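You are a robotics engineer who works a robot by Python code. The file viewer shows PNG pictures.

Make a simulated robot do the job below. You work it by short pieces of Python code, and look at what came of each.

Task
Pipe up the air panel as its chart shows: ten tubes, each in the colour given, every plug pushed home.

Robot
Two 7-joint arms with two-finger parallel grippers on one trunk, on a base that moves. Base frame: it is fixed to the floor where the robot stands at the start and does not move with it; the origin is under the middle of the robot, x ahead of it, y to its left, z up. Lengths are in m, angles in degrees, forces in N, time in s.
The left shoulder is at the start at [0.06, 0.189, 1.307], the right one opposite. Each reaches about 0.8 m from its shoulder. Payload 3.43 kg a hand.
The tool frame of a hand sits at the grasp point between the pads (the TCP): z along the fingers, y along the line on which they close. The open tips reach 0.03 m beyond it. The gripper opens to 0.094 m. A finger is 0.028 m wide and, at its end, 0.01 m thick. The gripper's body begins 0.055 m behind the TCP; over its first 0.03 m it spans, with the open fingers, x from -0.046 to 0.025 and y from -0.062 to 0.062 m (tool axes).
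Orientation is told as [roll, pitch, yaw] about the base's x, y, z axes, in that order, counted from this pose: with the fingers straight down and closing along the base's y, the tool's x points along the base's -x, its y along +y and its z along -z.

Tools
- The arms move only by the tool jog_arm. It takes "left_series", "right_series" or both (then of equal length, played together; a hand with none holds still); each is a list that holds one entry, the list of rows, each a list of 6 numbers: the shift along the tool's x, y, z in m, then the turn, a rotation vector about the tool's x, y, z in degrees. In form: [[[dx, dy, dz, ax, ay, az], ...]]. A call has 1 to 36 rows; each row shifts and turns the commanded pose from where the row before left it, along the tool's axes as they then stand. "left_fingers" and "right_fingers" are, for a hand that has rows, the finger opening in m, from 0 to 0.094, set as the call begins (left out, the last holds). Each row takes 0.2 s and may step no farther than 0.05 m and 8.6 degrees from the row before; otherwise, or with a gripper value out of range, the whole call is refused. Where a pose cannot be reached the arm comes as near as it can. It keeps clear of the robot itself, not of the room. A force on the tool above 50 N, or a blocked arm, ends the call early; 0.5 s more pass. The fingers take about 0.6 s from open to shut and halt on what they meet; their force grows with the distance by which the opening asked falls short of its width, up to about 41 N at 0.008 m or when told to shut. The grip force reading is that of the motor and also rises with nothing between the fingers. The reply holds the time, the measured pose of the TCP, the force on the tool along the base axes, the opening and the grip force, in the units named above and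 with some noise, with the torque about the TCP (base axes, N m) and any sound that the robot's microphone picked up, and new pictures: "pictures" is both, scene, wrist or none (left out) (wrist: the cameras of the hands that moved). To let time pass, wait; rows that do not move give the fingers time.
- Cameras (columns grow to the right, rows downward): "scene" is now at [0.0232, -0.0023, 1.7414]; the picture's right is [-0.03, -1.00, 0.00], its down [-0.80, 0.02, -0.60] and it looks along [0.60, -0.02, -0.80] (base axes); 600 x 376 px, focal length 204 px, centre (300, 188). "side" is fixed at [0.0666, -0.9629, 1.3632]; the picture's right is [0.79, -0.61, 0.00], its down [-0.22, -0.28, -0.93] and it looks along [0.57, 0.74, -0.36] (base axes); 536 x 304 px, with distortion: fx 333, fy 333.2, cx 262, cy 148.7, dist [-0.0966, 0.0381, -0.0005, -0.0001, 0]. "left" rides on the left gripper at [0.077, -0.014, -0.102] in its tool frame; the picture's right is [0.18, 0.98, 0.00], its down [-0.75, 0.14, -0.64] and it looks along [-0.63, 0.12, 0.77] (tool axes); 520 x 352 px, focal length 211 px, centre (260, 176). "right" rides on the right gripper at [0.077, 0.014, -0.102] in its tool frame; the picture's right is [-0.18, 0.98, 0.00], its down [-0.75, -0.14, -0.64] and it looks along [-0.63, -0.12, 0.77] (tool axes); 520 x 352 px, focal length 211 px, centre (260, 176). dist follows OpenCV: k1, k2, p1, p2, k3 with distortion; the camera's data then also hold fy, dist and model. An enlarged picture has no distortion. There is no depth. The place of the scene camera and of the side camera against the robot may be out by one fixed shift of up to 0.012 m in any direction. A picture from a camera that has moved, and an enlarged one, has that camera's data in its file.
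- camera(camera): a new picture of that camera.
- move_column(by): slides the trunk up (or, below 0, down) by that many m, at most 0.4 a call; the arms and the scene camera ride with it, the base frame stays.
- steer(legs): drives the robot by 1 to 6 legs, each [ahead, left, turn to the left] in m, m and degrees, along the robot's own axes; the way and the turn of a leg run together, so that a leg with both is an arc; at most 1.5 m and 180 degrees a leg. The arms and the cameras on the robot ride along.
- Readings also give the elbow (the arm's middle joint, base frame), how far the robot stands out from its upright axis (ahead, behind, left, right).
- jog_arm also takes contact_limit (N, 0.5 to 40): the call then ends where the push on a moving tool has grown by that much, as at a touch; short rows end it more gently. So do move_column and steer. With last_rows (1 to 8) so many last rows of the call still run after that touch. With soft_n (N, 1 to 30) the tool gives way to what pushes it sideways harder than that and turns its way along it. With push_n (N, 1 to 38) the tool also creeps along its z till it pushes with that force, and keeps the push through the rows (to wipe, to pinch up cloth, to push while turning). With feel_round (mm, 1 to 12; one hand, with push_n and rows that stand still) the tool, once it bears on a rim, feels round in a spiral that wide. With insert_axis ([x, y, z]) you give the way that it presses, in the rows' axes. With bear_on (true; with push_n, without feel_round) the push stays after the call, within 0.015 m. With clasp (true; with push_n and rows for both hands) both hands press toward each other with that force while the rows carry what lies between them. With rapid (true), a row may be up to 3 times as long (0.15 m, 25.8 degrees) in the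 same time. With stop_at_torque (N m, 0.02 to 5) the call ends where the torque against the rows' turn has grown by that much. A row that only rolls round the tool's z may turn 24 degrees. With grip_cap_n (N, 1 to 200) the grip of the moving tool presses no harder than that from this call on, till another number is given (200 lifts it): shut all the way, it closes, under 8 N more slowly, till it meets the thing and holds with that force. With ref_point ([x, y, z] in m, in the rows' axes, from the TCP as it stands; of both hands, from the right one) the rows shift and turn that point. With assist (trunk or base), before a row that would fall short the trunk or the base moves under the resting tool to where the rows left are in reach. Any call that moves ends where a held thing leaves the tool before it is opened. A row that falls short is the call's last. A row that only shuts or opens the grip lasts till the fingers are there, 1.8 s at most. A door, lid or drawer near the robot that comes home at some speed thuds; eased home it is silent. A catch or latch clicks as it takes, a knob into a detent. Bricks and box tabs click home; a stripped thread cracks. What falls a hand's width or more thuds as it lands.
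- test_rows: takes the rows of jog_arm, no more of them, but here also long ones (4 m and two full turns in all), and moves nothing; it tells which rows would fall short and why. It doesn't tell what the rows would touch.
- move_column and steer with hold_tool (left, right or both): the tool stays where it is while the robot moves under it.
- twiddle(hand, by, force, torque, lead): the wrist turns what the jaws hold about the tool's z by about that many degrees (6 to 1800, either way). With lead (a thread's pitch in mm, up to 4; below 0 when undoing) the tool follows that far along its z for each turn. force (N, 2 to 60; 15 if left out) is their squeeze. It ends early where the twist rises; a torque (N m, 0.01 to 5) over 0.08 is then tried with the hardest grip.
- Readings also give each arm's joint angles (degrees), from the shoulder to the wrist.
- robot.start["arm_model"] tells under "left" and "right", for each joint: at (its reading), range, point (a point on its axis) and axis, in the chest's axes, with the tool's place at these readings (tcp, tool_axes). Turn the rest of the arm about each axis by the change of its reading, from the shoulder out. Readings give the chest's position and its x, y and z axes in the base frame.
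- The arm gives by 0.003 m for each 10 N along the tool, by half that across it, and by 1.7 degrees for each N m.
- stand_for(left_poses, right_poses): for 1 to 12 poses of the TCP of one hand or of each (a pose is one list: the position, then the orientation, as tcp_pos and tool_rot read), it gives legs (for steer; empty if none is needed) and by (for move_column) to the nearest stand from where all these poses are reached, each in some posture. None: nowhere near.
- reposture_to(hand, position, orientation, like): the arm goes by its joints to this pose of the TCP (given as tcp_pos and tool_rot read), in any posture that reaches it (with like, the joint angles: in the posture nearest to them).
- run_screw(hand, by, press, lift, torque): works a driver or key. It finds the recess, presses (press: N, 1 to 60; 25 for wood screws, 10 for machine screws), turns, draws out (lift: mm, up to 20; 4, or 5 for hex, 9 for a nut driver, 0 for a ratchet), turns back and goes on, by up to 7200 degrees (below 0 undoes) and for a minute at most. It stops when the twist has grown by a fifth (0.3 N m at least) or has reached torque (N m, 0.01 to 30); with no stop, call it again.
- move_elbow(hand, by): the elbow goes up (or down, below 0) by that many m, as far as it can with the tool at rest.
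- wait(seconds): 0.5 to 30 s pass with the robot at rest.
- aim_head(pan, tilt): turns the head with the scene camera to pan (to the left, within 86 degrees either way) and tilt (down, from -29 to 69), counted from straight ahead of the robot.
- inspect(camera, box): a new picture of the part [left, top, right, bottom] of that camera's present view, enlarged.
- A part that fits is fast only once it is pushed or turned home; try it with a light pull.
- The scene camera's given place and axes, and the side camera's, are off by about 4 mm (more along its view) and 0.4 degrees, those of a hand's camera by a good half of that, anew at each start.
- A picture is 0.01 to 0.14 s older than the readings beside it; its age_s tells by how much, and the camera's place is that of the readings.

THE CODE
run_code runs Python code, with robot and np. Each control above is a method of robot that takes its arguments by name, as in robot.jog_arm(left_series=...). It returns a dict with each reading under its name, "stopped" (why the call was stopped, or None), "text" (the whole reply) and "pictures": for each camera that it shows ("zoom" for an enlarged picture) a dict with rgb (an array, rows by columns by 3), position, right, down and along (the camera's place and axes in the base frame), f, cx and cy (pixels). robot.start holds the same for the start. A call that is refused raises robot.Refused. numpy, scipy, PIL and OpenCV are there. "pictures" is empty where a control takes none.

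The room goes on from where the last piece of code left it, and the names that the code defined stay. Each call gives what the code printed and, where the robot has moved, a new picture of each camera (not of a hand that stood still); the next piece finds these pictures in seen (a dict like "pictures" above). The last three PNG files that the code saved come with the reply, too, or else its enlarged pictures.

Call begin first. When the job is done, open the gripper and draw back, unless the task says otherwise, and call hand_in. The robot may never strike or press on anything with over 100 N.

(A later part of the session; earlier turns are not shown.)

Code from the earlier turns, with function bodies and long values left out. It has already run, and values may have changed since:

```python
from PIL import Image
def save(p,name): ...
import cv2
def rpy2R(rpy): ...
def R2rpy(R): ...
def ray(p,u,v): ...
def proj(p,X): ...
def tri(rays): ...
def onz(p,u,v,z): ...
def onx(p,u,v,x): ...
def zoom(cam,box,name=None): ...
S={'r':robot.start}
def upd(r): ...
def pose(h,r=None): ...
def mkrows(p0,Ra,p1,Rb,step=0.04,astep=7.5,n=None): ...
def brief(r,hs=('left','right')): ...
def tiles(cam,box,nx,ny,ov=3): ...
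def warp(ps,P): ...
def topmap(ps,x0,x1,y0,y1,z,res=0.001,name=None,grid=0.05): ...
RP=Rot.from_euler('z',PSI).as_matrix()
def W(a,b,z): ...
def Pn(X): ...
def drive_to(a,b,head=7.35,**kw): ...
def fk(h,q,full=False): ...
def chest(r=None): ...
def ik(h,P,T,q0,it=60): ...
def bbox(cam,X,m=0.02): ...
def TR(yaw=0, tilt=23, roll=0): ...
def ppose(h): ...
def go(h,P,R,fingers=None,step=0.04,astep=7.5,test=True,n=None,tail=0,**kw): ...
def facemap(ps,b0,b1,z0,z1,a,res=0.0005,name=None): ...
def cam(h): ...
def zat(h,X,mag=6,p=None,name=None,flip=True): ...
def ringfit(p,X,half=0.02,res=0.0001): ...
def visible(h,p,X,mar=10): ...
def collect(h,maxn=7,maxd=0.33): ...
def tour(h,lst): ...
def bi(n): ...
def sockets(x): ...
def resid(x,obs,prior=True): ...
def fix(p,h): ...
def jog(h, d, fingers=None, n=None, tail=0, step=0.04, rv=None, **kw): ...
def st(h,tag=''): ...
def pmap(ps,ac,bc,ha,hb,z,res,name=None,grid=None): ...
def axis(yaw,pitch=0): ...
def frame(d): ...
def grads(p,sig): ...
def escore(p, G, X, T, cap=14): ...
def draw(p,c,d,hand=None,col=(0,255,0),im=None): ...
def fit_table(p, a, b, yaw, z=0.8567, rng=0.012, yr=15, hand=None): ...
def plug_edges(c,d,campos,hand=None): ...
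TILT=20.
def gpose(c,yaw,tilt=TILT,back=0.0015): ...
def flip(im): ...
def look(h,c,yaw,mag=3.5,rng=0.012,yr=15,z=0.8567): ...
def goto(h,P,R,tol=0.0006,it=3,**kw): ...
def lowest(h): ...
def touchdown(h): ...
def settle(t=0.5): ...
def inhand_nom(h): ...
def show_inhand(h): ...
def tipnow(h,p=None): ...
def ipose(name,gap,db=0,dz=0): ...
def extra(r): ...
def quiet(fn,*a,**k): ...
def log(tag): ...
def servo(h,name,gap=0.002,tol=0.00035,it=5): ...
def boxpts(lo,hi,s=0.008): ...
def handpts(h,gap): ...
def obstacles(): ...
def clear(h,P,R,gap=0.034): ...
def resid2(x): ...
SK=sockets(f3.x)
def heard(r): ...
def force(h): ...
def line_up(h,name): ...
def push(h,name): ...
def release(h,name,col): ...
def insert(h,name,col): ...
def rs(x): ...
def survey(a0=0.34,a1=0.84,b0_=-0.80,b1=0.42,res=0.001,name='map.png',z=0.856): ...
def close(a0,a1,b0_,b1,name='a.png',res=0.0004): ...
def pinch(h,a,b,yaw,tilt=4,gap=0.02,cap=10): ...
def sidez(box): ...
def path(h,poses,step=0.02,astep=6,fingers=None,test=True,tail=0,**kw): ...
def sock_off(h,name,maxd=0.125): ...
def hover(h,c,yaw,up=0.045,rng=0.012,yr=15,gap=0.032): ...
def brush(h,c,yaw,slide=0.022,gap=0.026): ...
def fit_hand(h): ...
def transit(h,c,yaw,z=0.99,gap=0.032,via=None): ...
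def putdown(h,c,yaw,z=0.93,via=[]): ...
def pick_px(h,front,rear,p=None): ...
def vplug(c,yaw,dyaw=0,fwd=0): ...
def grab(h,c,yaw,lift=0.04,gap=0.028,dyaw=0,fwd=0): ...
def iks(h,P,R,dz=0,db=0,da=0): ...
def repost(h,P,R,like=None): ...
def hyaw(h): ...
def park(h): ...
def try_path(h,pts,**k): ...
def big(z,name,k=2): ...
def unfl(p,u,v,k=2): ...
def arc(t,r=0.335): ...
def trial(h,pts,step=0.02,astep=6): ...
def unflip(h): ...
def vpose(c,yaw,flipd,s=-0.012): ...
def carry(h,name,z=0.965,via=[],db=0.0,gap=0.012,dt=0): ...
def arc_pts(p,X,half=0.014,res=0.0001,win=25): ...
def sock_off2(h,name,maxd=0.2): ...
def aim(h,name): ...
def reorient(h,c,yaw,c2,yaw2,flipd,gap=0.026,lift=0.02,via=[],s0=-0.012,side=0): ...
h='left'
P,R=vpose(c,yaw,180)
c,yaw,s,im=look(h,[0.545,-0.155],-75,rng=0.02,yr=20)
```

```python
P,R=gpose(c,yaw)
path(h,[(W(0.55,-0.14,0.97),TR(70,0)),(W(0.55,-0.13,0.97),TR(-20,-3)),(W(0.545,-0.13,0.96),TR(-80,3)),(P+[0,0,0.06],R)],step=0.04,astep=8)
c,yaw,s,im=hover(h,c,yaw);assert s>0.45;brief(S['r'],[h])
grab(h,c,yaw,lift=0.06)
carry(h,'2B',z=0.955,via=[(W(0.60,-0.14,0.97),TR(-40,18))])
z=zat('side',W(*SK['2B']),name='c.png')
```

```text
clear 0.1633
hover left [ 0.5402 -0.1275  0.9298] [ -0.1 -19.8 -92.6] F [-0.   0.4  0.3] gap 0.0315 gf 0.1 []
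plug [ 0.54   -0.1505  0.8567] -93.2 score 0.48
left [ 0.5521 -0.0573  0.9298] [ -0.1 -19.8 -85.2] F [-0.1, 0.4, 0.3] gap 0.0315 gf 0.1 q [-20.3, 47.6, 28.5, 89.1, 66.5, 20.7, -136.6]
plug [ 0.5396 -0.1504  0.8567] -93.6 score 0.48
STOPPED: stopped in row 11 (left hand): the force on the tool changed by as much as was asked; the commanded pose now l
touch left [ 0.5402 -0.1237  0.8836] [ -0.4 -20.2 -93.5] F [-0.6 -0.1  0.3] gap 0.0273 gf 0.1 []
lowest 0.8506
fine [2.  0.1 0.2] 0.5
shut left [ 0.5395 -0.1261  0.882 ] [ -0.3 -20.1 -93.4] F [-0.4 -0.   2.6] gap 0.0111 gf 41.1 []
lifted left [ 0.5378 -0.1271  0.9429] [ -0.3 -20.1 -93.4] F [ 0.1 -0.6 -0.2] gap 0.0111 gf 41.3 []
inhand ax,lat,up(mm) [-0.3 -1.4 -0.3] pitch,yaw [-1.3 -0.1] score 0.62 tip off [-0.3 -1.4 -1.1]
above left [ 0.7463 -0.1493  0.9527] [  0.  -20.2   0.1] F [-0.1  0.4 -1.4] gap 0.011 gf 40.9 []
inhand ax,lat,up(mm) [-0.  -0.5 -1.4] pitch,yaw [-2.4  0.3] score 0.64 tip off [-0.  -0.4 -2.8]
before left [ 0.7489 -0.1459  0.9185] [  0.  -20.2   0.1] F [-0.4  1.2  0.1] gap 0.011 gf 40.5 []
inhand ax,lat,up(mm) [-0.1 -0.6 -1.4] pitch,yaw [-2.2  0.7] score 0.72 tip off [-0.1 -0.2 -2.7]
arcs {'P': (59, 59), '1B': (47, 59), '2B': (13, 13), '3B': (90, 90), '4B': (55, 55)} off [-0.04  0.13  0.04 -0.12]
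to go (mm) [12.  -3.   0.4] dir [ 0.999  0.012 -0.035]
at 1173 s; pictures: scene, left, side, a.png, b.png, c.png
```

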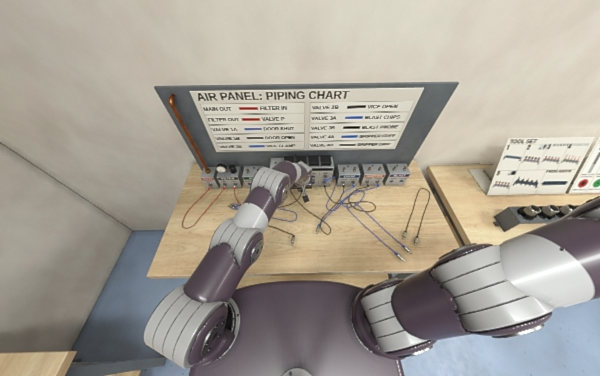

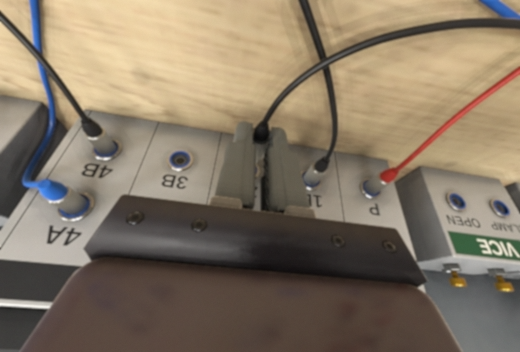

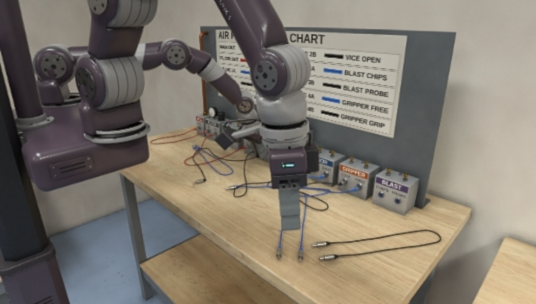

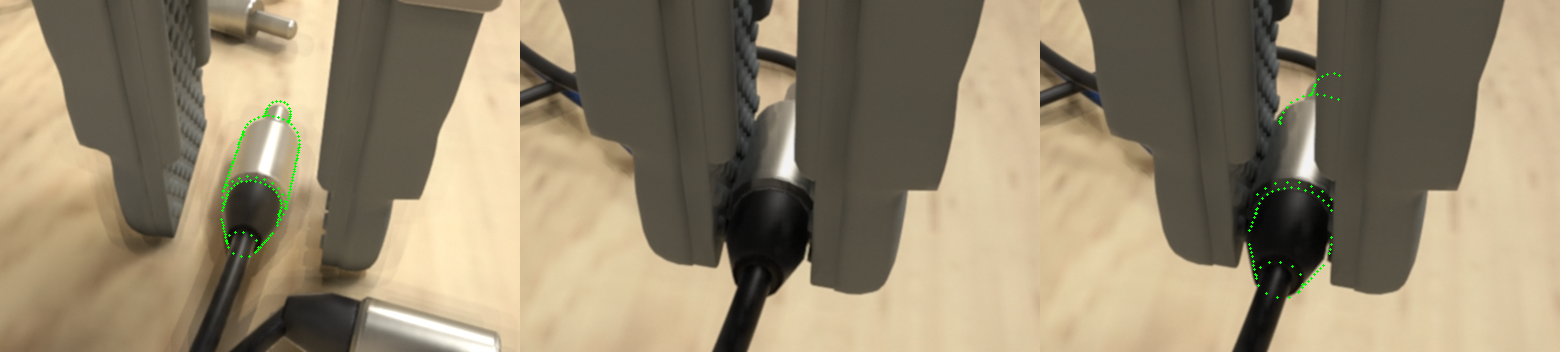

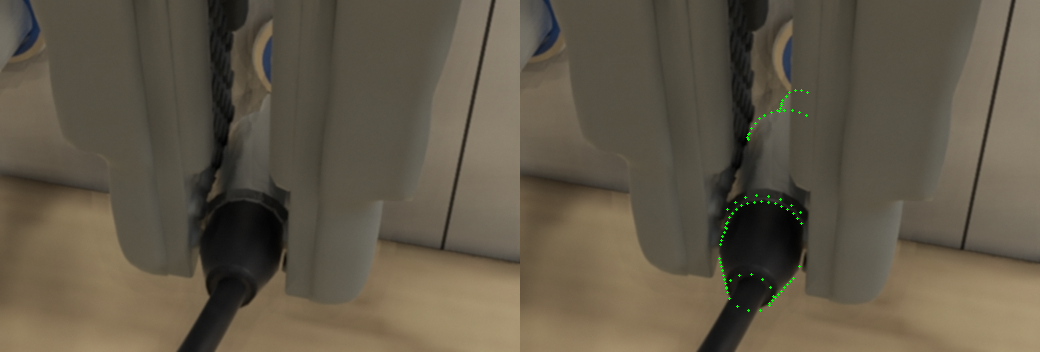

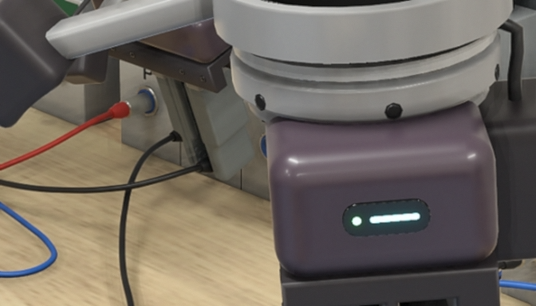

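```python
S['tips']=S['tips'][1:]
jog(h,W(-0.002,0,0),rv=RP@np.array([0,-2.0,0]));settle();fit_hand(h)
insert(h,'2B','black')
```

```text
inhand ax,lat,up(mm) [-0.  -0.6 -1.6] pitch,yaw [-2.5  1. ] score 0.67 tip off [-0.  0. -3.]
aim [13.5 -2.8 -0.2] 13
aim [ 6.6 -0.1  0.3] 14
aim [ 3.1 -0.1  0.7] 13
aim [ 0.9 -0.  -0.1] 13
2.3:(-0,1,0) 5.3:(1,0,-1) 5.8:(-1,0,-1) 8.2:(-4,-0,-2) 9.7:(-3,1,-3) 9.9:(-4,1,-3) 13.8:(-4,0,-3) 14.6:(-8,0,-4) 13.7:(-11,0,-4) 14.9:(-14,0,-3) 17.5:(-14,1,-3) 18.4:(-15,1,-2)['heard: snap'] 18.5:(-19,2,-1)
snap True depth [-16.8  -0.6   1.2] 14
pull -9.6 -3.7 -3.0 1.3 4.0 depth [-17.   -0.6   1. ] 13
[]
[]
off left [ 0.7574 -0.148   0.9699] [  0.  -21.9   0.1] F [-0.1  0.1  0.1] gap 0.0285 gf 0.2 []
at 1194 s; pictures: scene, left, side, c.png
```

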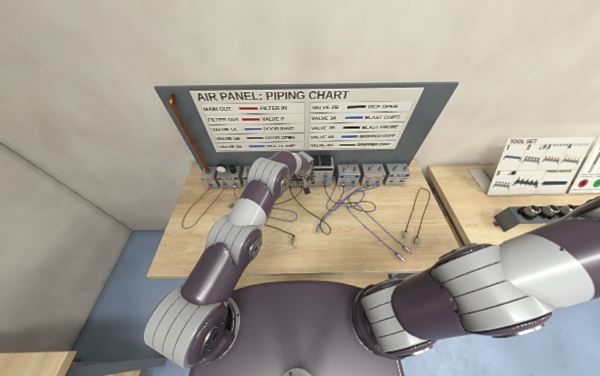

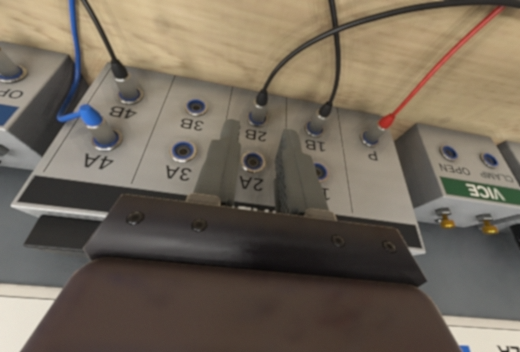

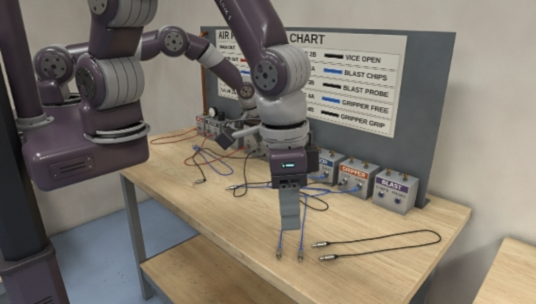

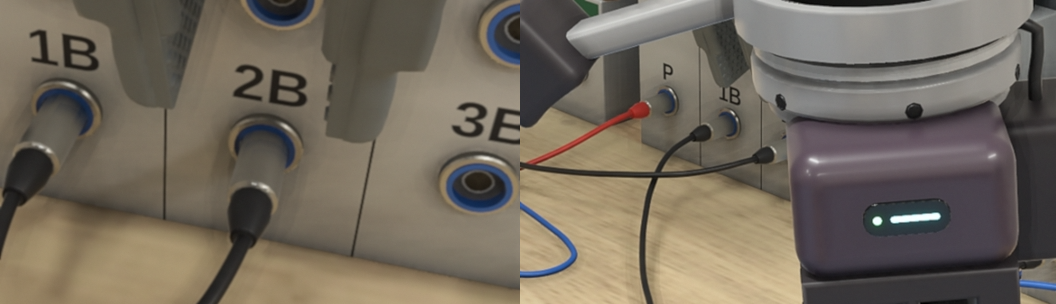

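```python
park(h);settle();brief(S['r'],[h])
im=survey(0.45,0.82,-0.30,0.25,0.00045,'a.png')
```

```text
left [0.2363 0.4785 1.0963] [ 0.  -5.2 52.3] F [-0.2, -1.2, 0.8] gap 0.0285 gf 0.0 q [74.4, 30.7, 2.7, 114.6, 5.7, 27.7, -34.7]
at 1200 s; pictures: scene, left, side, a.png
```

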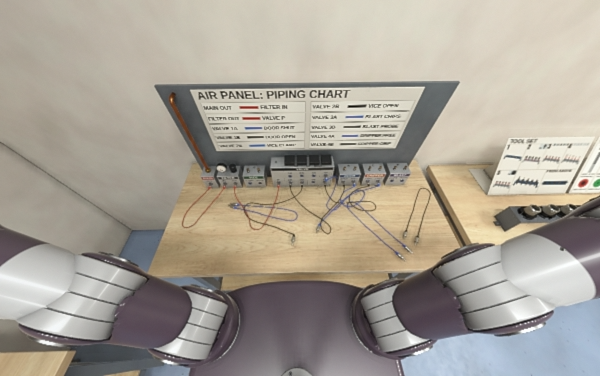

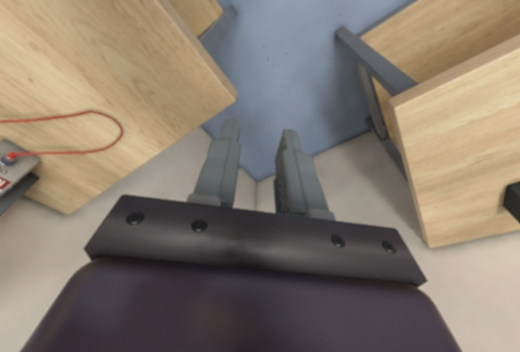

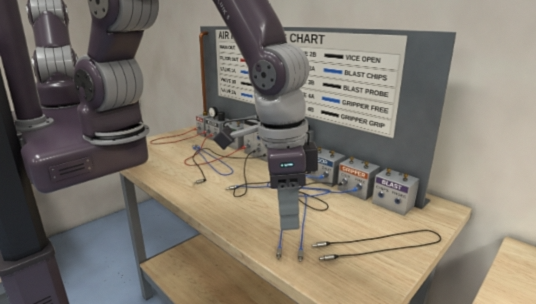

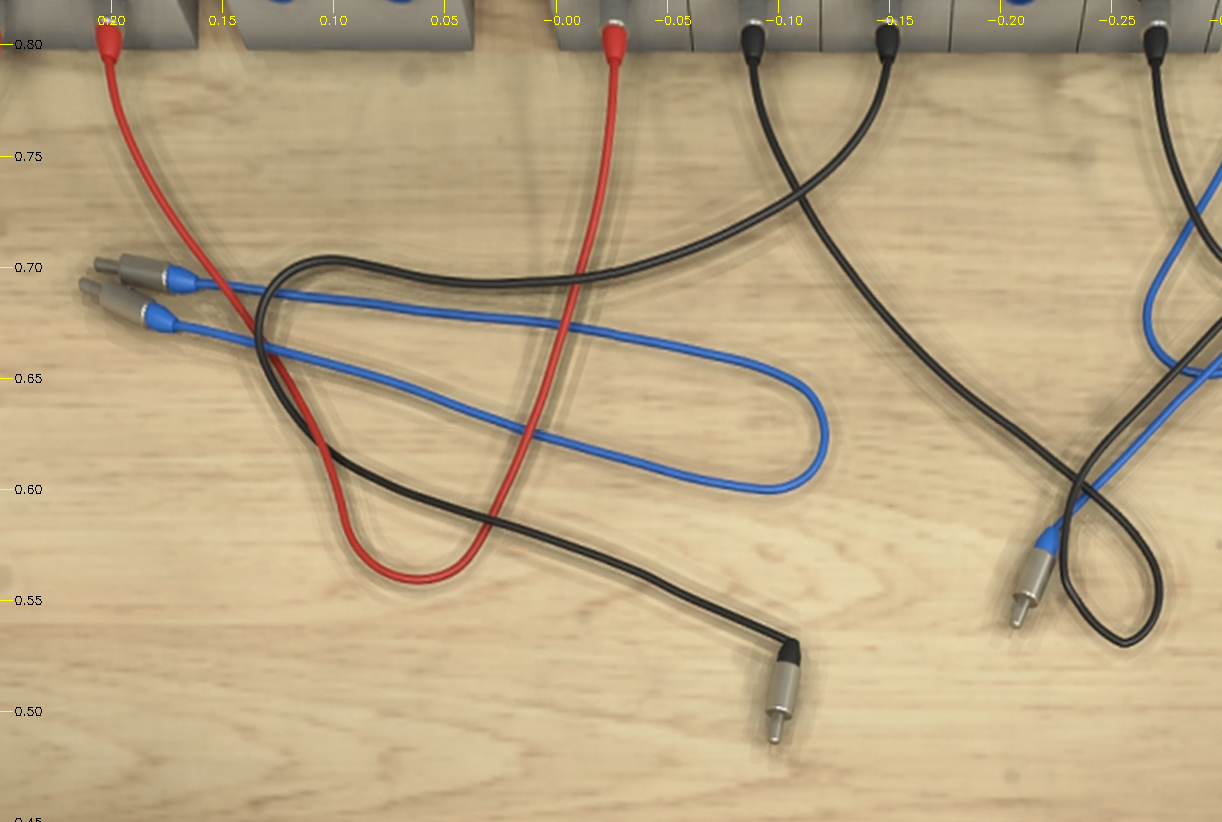

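```python
h='left'
path(h,[(W(0.52,0.15,1.05),TR(20,-3)),(W(0.60,-0.03,0.97),TR(76,0))],step=0.04,fingers=0.022)
pinch(h,0.6125,-0.04,76,tilt=0,gap=0.022,cap=12)
assert 0.002<S['r'][h+'_finger_gap']<0.006
R=TR(76,0)
path(h,[(W(0.6125,-0.04,0.895),R),(W(0.595,-0.10,0.895),R)],step=0.006);settle();ims=[sidez([180,130,260,180])]
path(h,[(W(0.578,-0.155,0.895),R)],step=0.006);settle();ims.append(sidez([180,130,260,180]));st(h)
z=zat(h,W(0.65,0.08,0.857),mag=2.5,name='b.png')
Image.fromarray(np.hstack(ims)).save('a.png')
```

```text
clear 0.09156220245604199
STOPPED: stopped in row 12 (left hand): the force on the tool changed by as much as was asked; the commanded pose now l
touch left [ 0.614  -0.0402  0.8801] [-0.2 -0.1 75.9] F [0.3 0.3 0.3] gap 0.0225 gf 0.1 []
pinched left [ 0.6132 -0.0404  0.8803] [-0.4 -0.2 75.8] F [-0.7 -0.5 -0.3] gap 0.0036 gf 14.1 []
 left [ 0.5801 -0.1548  0.8948] [ 0.2 -0.2 76.1] F [ 0.3  0.4 -0.6] gap 0.0036 gf 14.9 []
at 1219 s; pictures: scene, left, side, b.png, a.png
```

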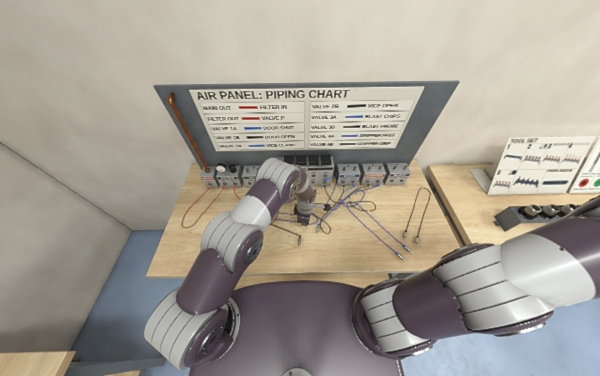

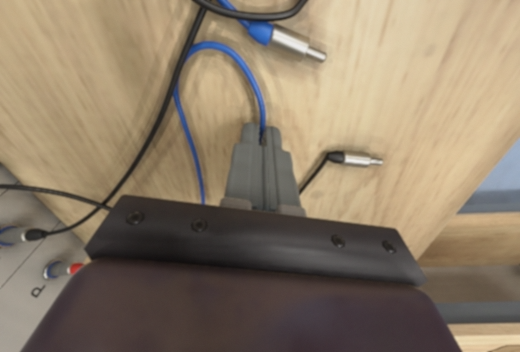

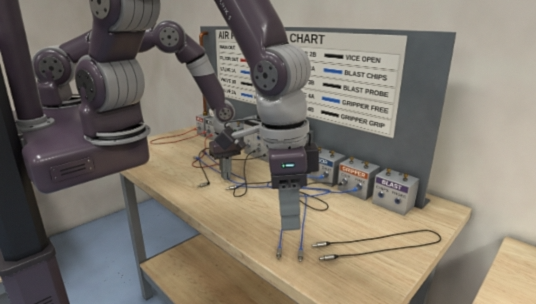

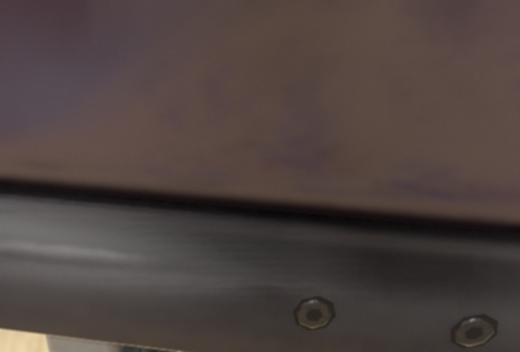

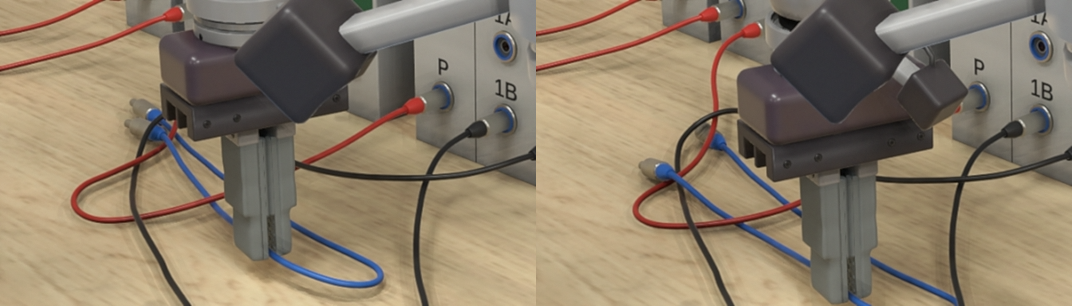

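```python
r=robot.wait(seconds=0.5); upd(r); brief(r)
print(pose('left'))
z=robot.camera(camera='scene')
from PIL import Image
Image.fromarray(z['pictures']['scene']['rgb']).resize((1200,752),Image.LANCZOS).save('scene.png')
```

```text
left [ 0.5951 -0.0793  0.8948] [ 0.2 -0.2 83.5] F [-0.2, -0.2, 0.0] gap 0.0036 gf 14.7 q [-30.4, 67.2, 7.8, 79.4, -0.2, 25.7, 106.6]
right [ 0.3754 -0.637   1.0981] [  0.2  -4.9 -37.4] F [-0.3, -0.4, 0.1] gap 0.0285 gf 0.0 q [76.3, 27.2, 8.8, 109.9, 5.6, 29.9, -36.2]
(array([ 0.5951, -0.0793,  0.8948]), array([[-0.1132, -0.9936, -0.0031],
       [-0.9936,  0.1132,  0.0039],
       [-0.0035,  0.0035, -1.    ]]))
at 1219 s; pictures: scene, side, scene.png
```

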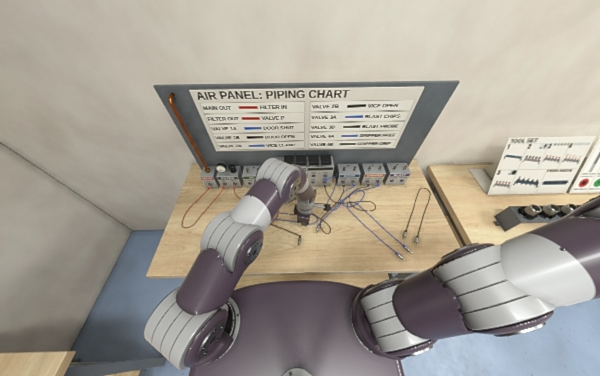

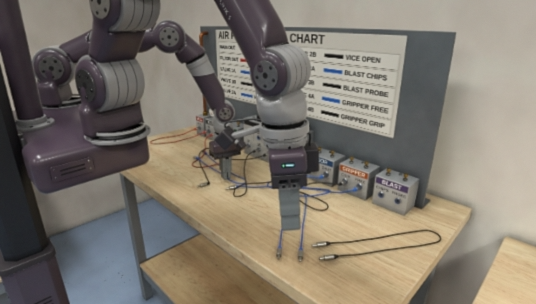

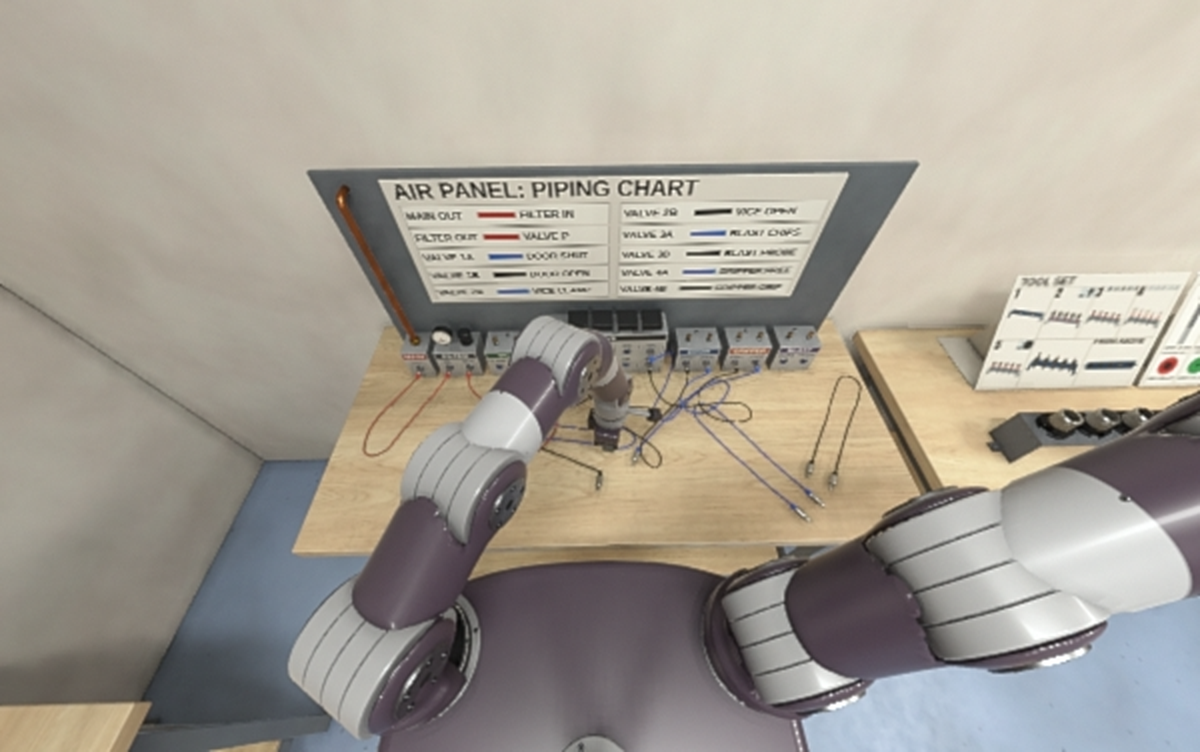

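```python
p=cam('left')
Image.fromarray(flip(p['rgb'])).resize((1040,704),Image.LANCZOS).save('a.png')
```

```text
at 1219 s; pictures: a.png
```

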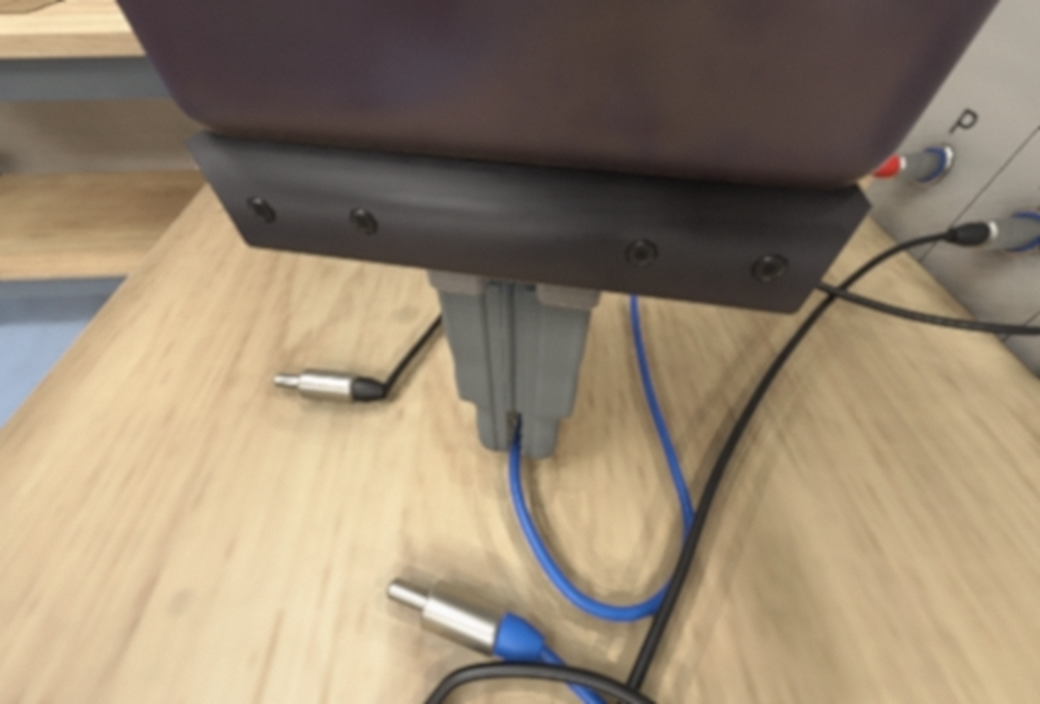

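```python
h='left'
jog(h,[0,0,-0.011],step=0.004)
jog(h,[0,0,0],fingers=0.02,tail=4,grip_cap_n=200)
jog(h,[0,0,0.06],step=0.015);st(h)
park(h);settle()
im=survey(0.36,0.82,-0.45,0.35,0.0007,'map.png')
```

```text
left [ 0.58   -0.1565  0.9444] [ 0.2 -0.2 76.1] F [ 1.3 -0.9  0.9] gap 0.0204 gf 0.1 []
at 1229 s; pictures: scene, left, side, map.png
```

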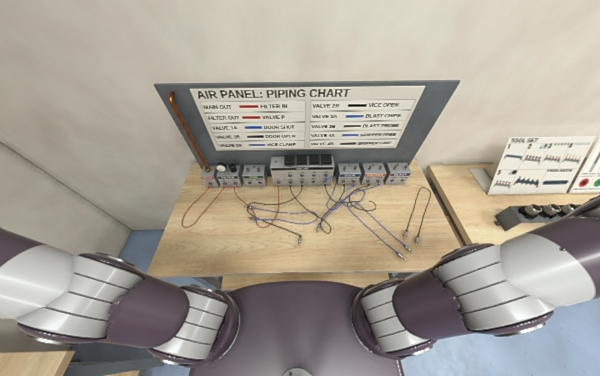

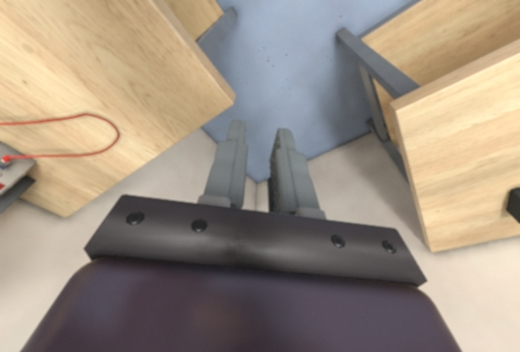

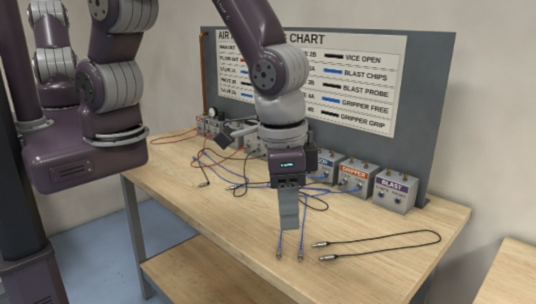

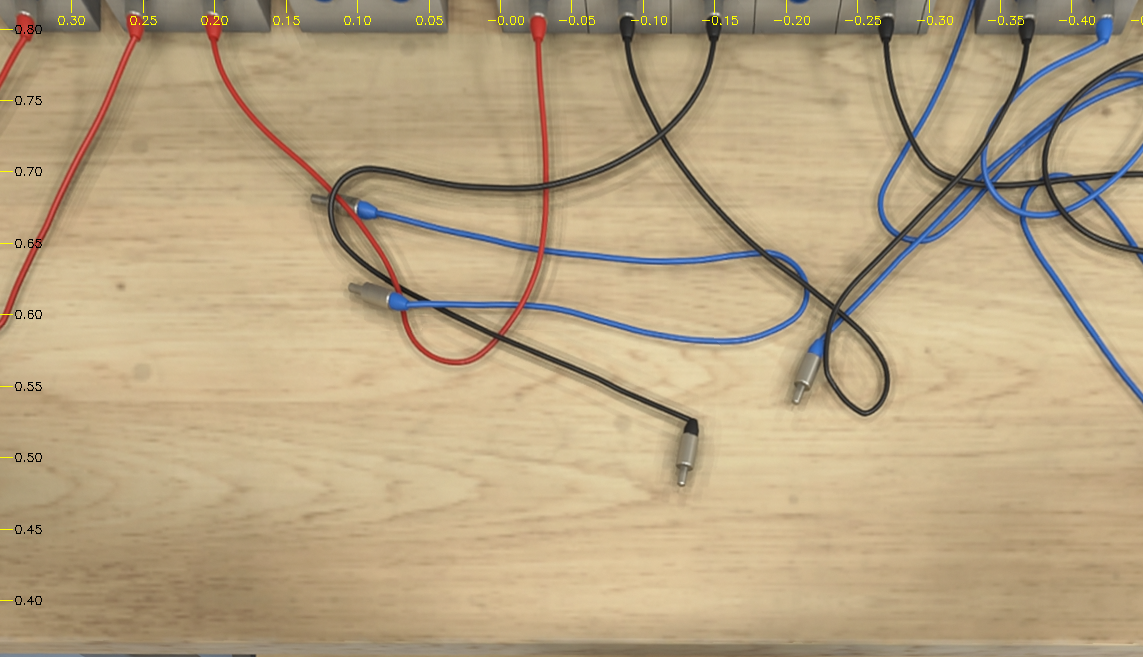

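```python
im=survey(0.54,0.76,-0.10,0.18,0.0003,'map.png')
z=sidez([170,130,270,200]); big(z,'b.png')
```

```text
Traceback (most recent call last):
  File "code125", line 2, in <module>
    z=sidez([170,130,270,200]); big(z,'b.png')
                                ~~~^^^^^^^^^^^
  File "code88", line 2, in big
    def big(z,name,k=2): Image.fromarray(flip(cv2.resize(z['rgb'],None,fx=k,fy=k,interpolation=cv2.INTER_CUBIC))).save(name)
                                                         ~^^^^^^^
IndexError: only integers, slices (`:`), ellipsis (`...`), numpy.newaxis (`None`) and integer or boolean arrays are valid indices
at 1229 s; pictures: map.png
```

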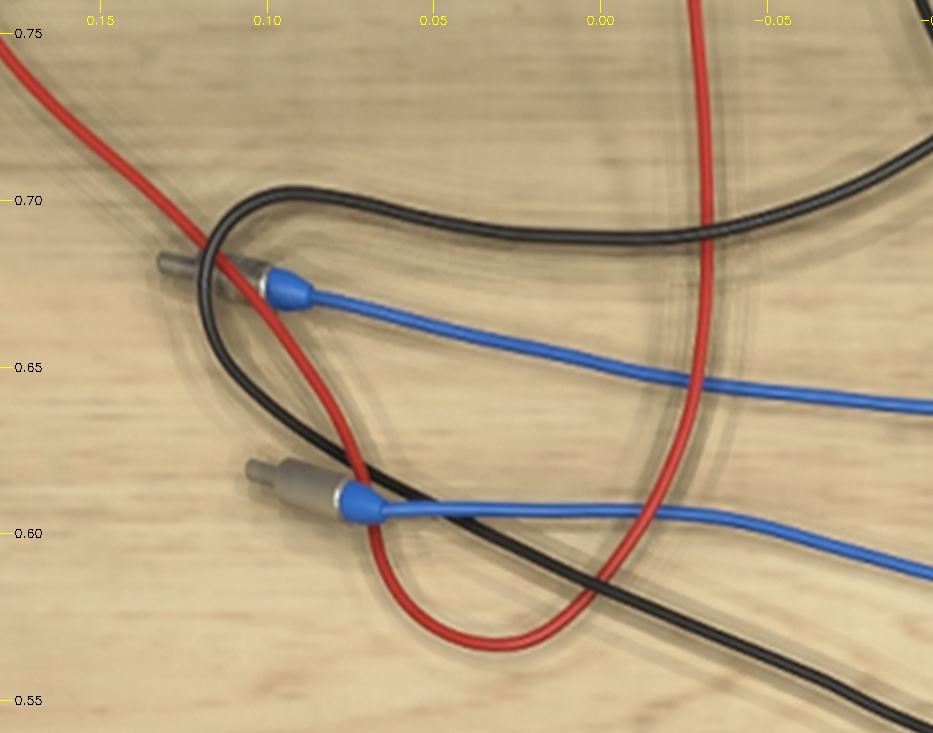

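```python
h='left'
R=TR(86,0)
pts=[(W(0.56,0.10,1.03),TR(70,3)),(W(0.638,-0.072,0.97),R)]
path(h,pts,step=0.04,astep=7.5,fingers=0.02)
go(h,W(0.638,-0.072,0.93),R);settle()
p=fix(zat(h,W(0.638,-0.072,0.853),mag=2),h)
im=pmap([p],0.638,-0.072,0.06,0.08,0.853,0.0002,'a.png',0.02)
print(TILT)
```

```text
20.0
at 1235 s; pictures: scene, left, side, a.png
```

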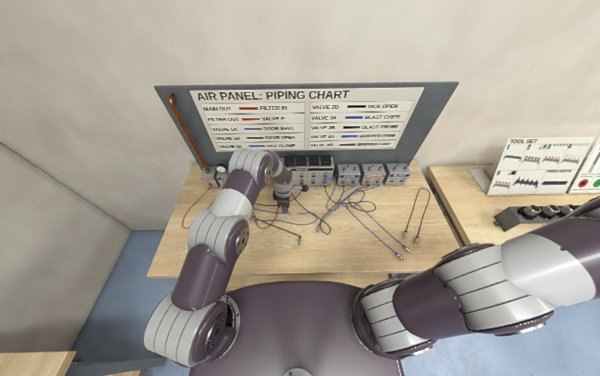

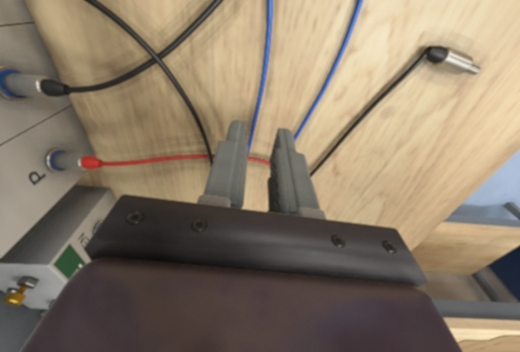

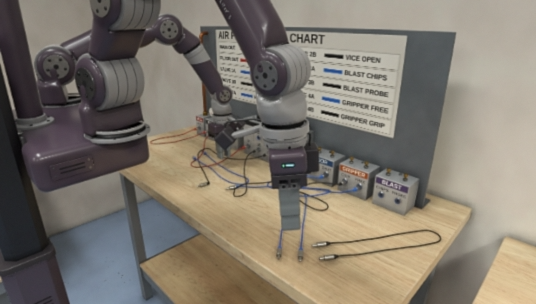

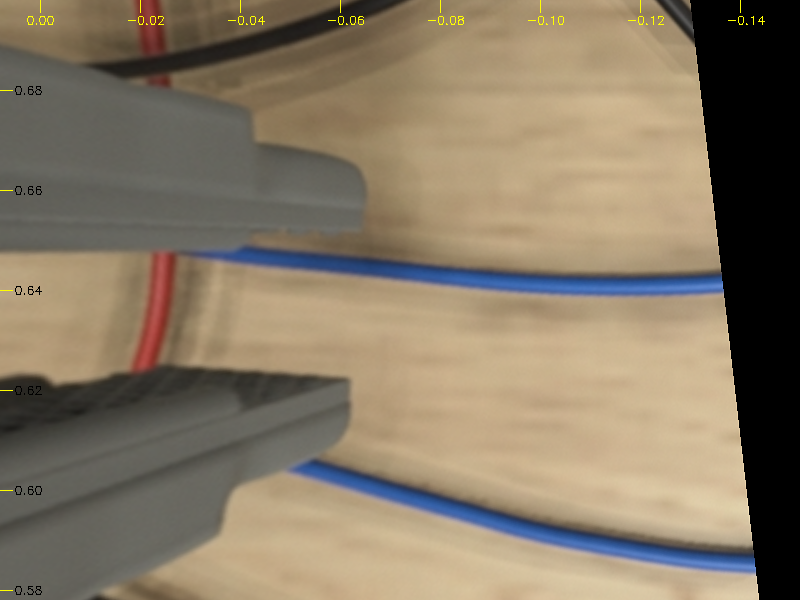

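```python
pinch(h,0.642,-0.066,85,tilt=0,gap=0.02,cap=12)
p0=Pn(pose(h)[0])
path(h,[(W(p0[0],p0[1]-0.005,p0[2]+0.003),TR(85,0)),(W(0.625,-0.15,p0[2]+0.004),TR(80,0))],step=0.006);settle();st(h)
p=cam('left');Image.fromarray(flip(p['rgb'])).resize((1040,704),Image.LANCZOS).save('a.png')
sidez([170,130,270,200])
```

```text
clear 0.0698813409799757
STOPPED: stopped in row 12 (left hand): the force on the tool changed by as much as was asked; the commanded pose now l
touch left [ 0.6422 -0.0707  0.8803] [-0.  -0.3 84.8] F [ 0.1  0.8 -1.1] gap 0.0204 gf 0.0 []
pinched left [ 0.642  -0.0705  0.8806] [-0.1 -0.3 84.9] F [ 0.2 -0.2  2.9] gap 0.0037 gf 12.6 []
 left [ 0.6244 -0.1476  0.8837] [ 0.1  0.  80. ] F [-0.2  0.1  0.7] gap 0.0037 gf 13.3 []
at 1246 s; pictures: scene, left, side, a.png
```

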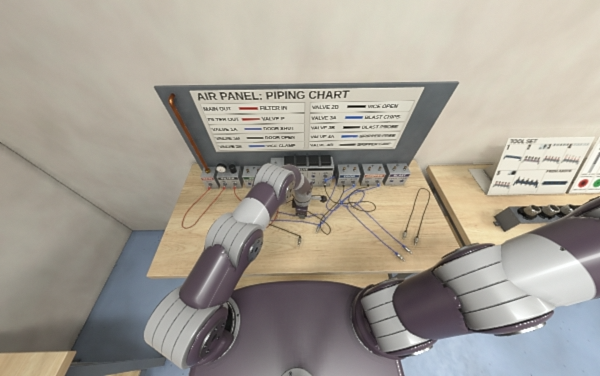

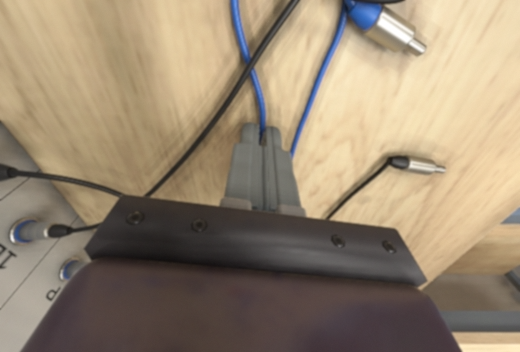

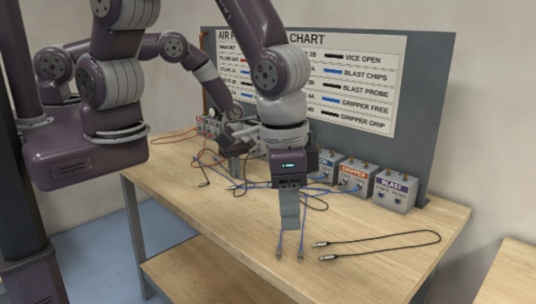

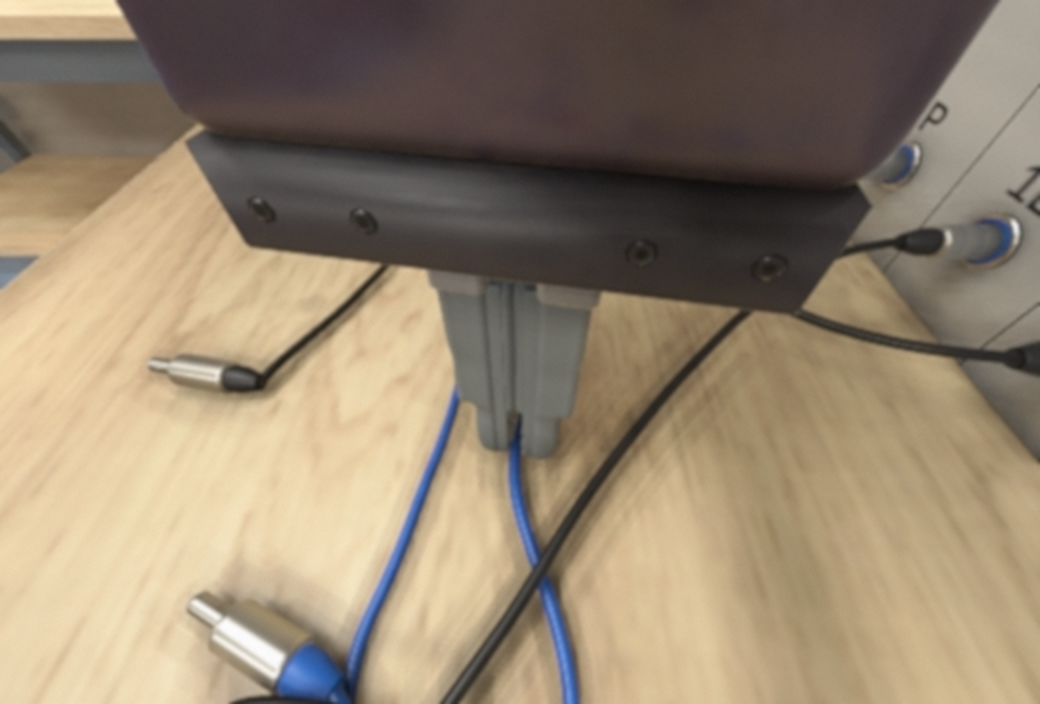

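```python
def letgo(h,dz=-0.002):
    jog(h,[0,0,dz],fingers=0.018,tail=4,grip_cap_n=200)
    jog(h,[0,0,0.06],step=0.015);st(h)
letgo(h);park(h);settle()
im=survey(0.44,0.82,-0.35,0.2,0.0005,'map.png')
```

```text
left [ 0.6254 -0.1491  0.9407] [ 0.1 -0.1 80. ] F [0.7 0.1 0. ] gap 0.0175 gf 0.0 []
at 1254 s; pictures: scene, left, side, map.png
```

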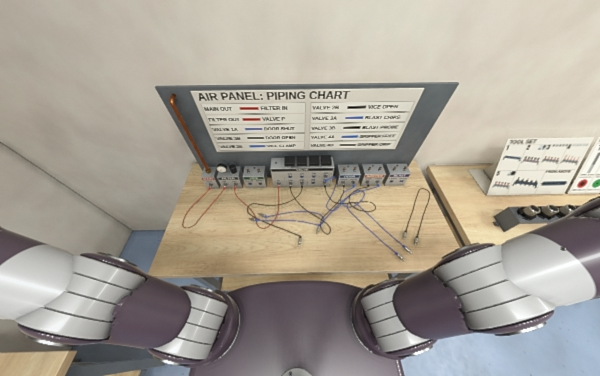

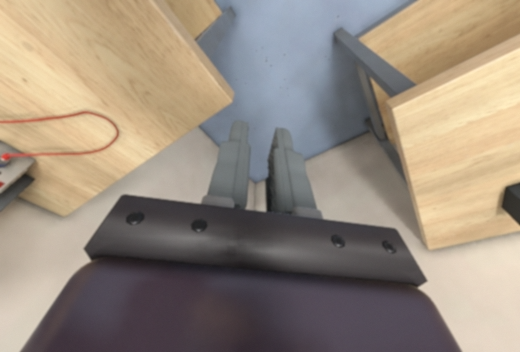

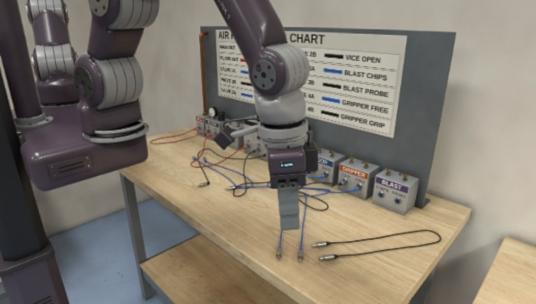

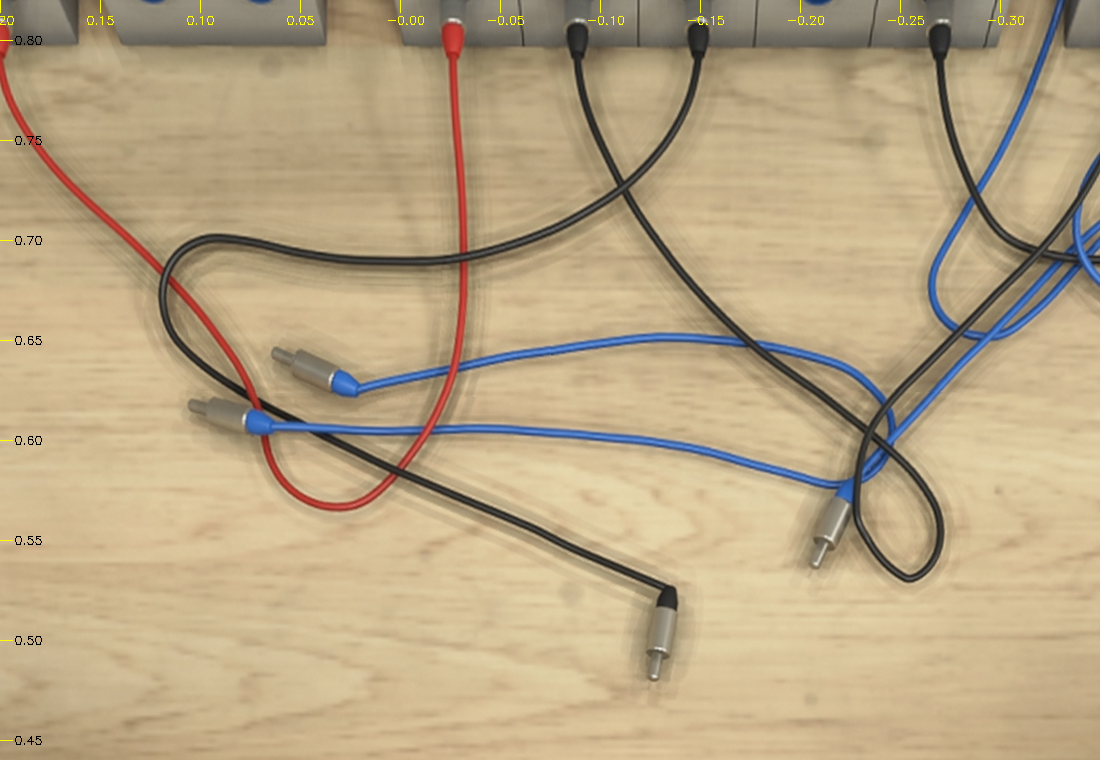

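```python
c=[0.641,0.053];yaw=66
transit(h,c,yaw,via=[(W(0.56,0.16,1.03),TR(60,10))])
c,yaw,s,im=hover(h,c,yaw)
Image.fromarray(im).save('a.png')
def fmap(h,c,yaw,gap=0.028,dyaw=0,fwd=0,name='b.png',mag=2):
    p=fix(zat(h,W(c[0],c[1],0.853)-axis(yaw)*0.015,mag=mag),h)
    ha,hb,res=0.05,0.06,0.00015
    im=pmap([p],c[0],c[1],ha,hb,0.854,res,None,0.02)
    P,R=gpose(*vplug(c,yaw,dyaw,fwd))
    for sg in(1,-1):
        X=np.array([[x,sg*y,0.03] for x,y in[(-0.014,gap/2),(0.014,gap/2),(0.014,gap/2+0.01),(-0.014,gap/2+0.01)]])@R.T+P
        q=X@RP
        uv=np.stack([(c[1]+hb-q[:,1])/res,(c[0]+ha-q[:,0])/res],1).astype(np.int32)
        cv2.polylines(im,[uv],True,(0,255,0),1)
    Image.fromarray(im).save(name)
fmap(h,c,yaw,0.022)
```

```text
clear 0.094
hover left [0.6308 0.034  0.9295] [ -0.3 -20.   66.2] F [-0.2  0.6 -1.1] gap 0.0314 gf 0.1 []
plug [0.6385 0.0515 0.8567] 65.7 score 0.55
at 1259 s; pictures: scene, left, side, a.png, b.png
```

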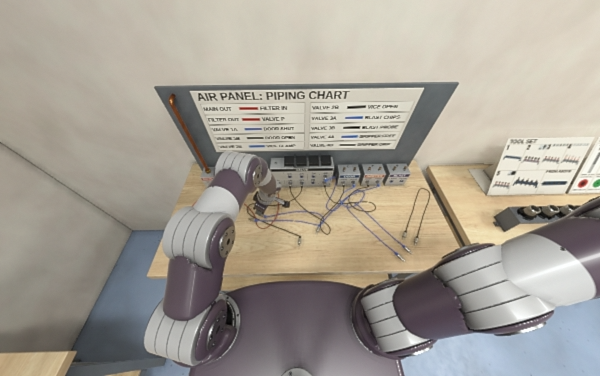

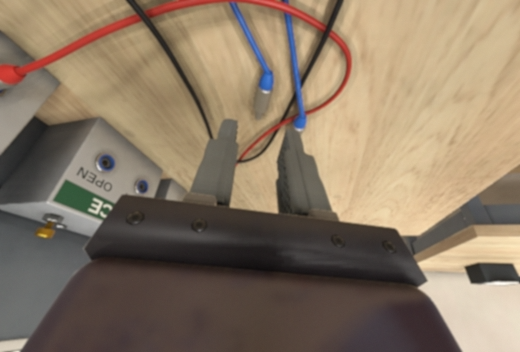

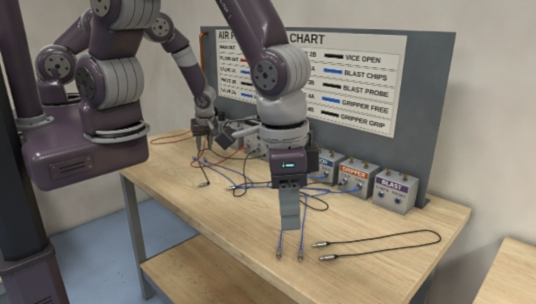

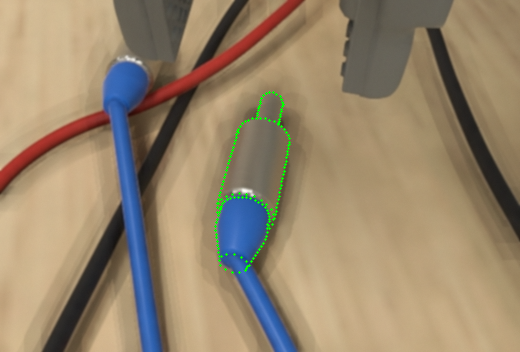

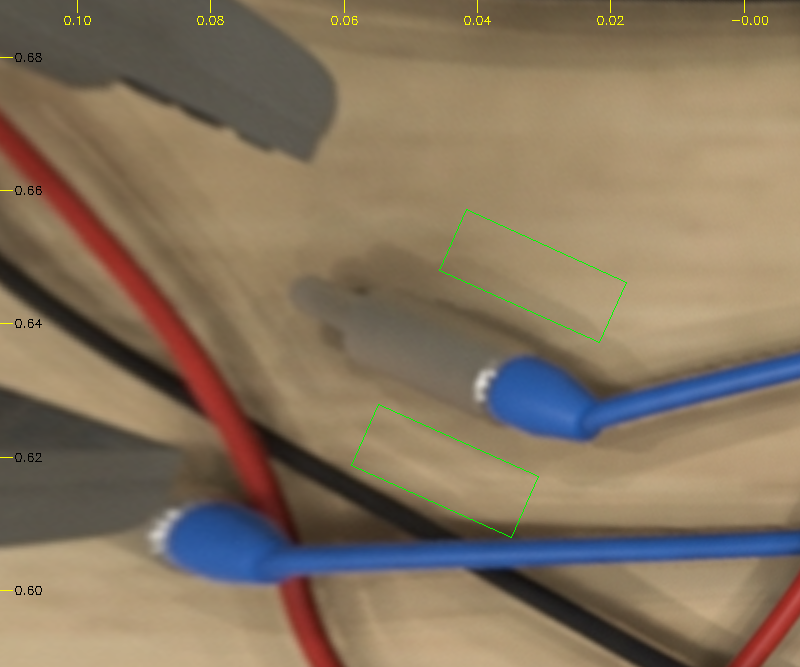

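```python
grab(h,c,yaw,lift=0.05,gap=0.020)
```

```text
plug [0.6396 0.0505 0.8567] 65.4 score 0.64
STOPPED: stopped in row 12 (left hand): the force on the tool changed by as much as was asked; the commanded pose now l
touch left [0.6288 0.0264 0.8819] [  0.5 -19.9  65.4] F [ 0.3 -0.3  2.2] gap 0.0203 gf 0.1 []
lowest 0.8498
fine [3.4 1.2 0.2] 0.67
shut left [0.6276 0.0282 0.884 ] [  0.6 -19.9  65.4] F [-0.5  0.2  1.4] gap 0.0115 gf 41.1 []
lifted left [0.6275 0.0291 0.9311] [  0.6 -19.9  65.1] F [ 0.3 -0.3  1.2] gap 0.0115 gf 40.9 []
inhand ax,lat,up(mm) [ 0.6 -1.  -1.1] pitch,yaw [0.3 0.5] score 0.8 tip off [ 0.6 -0.7 -0.9]
at 1268 s; pictures: scene, left, side, a.png
```

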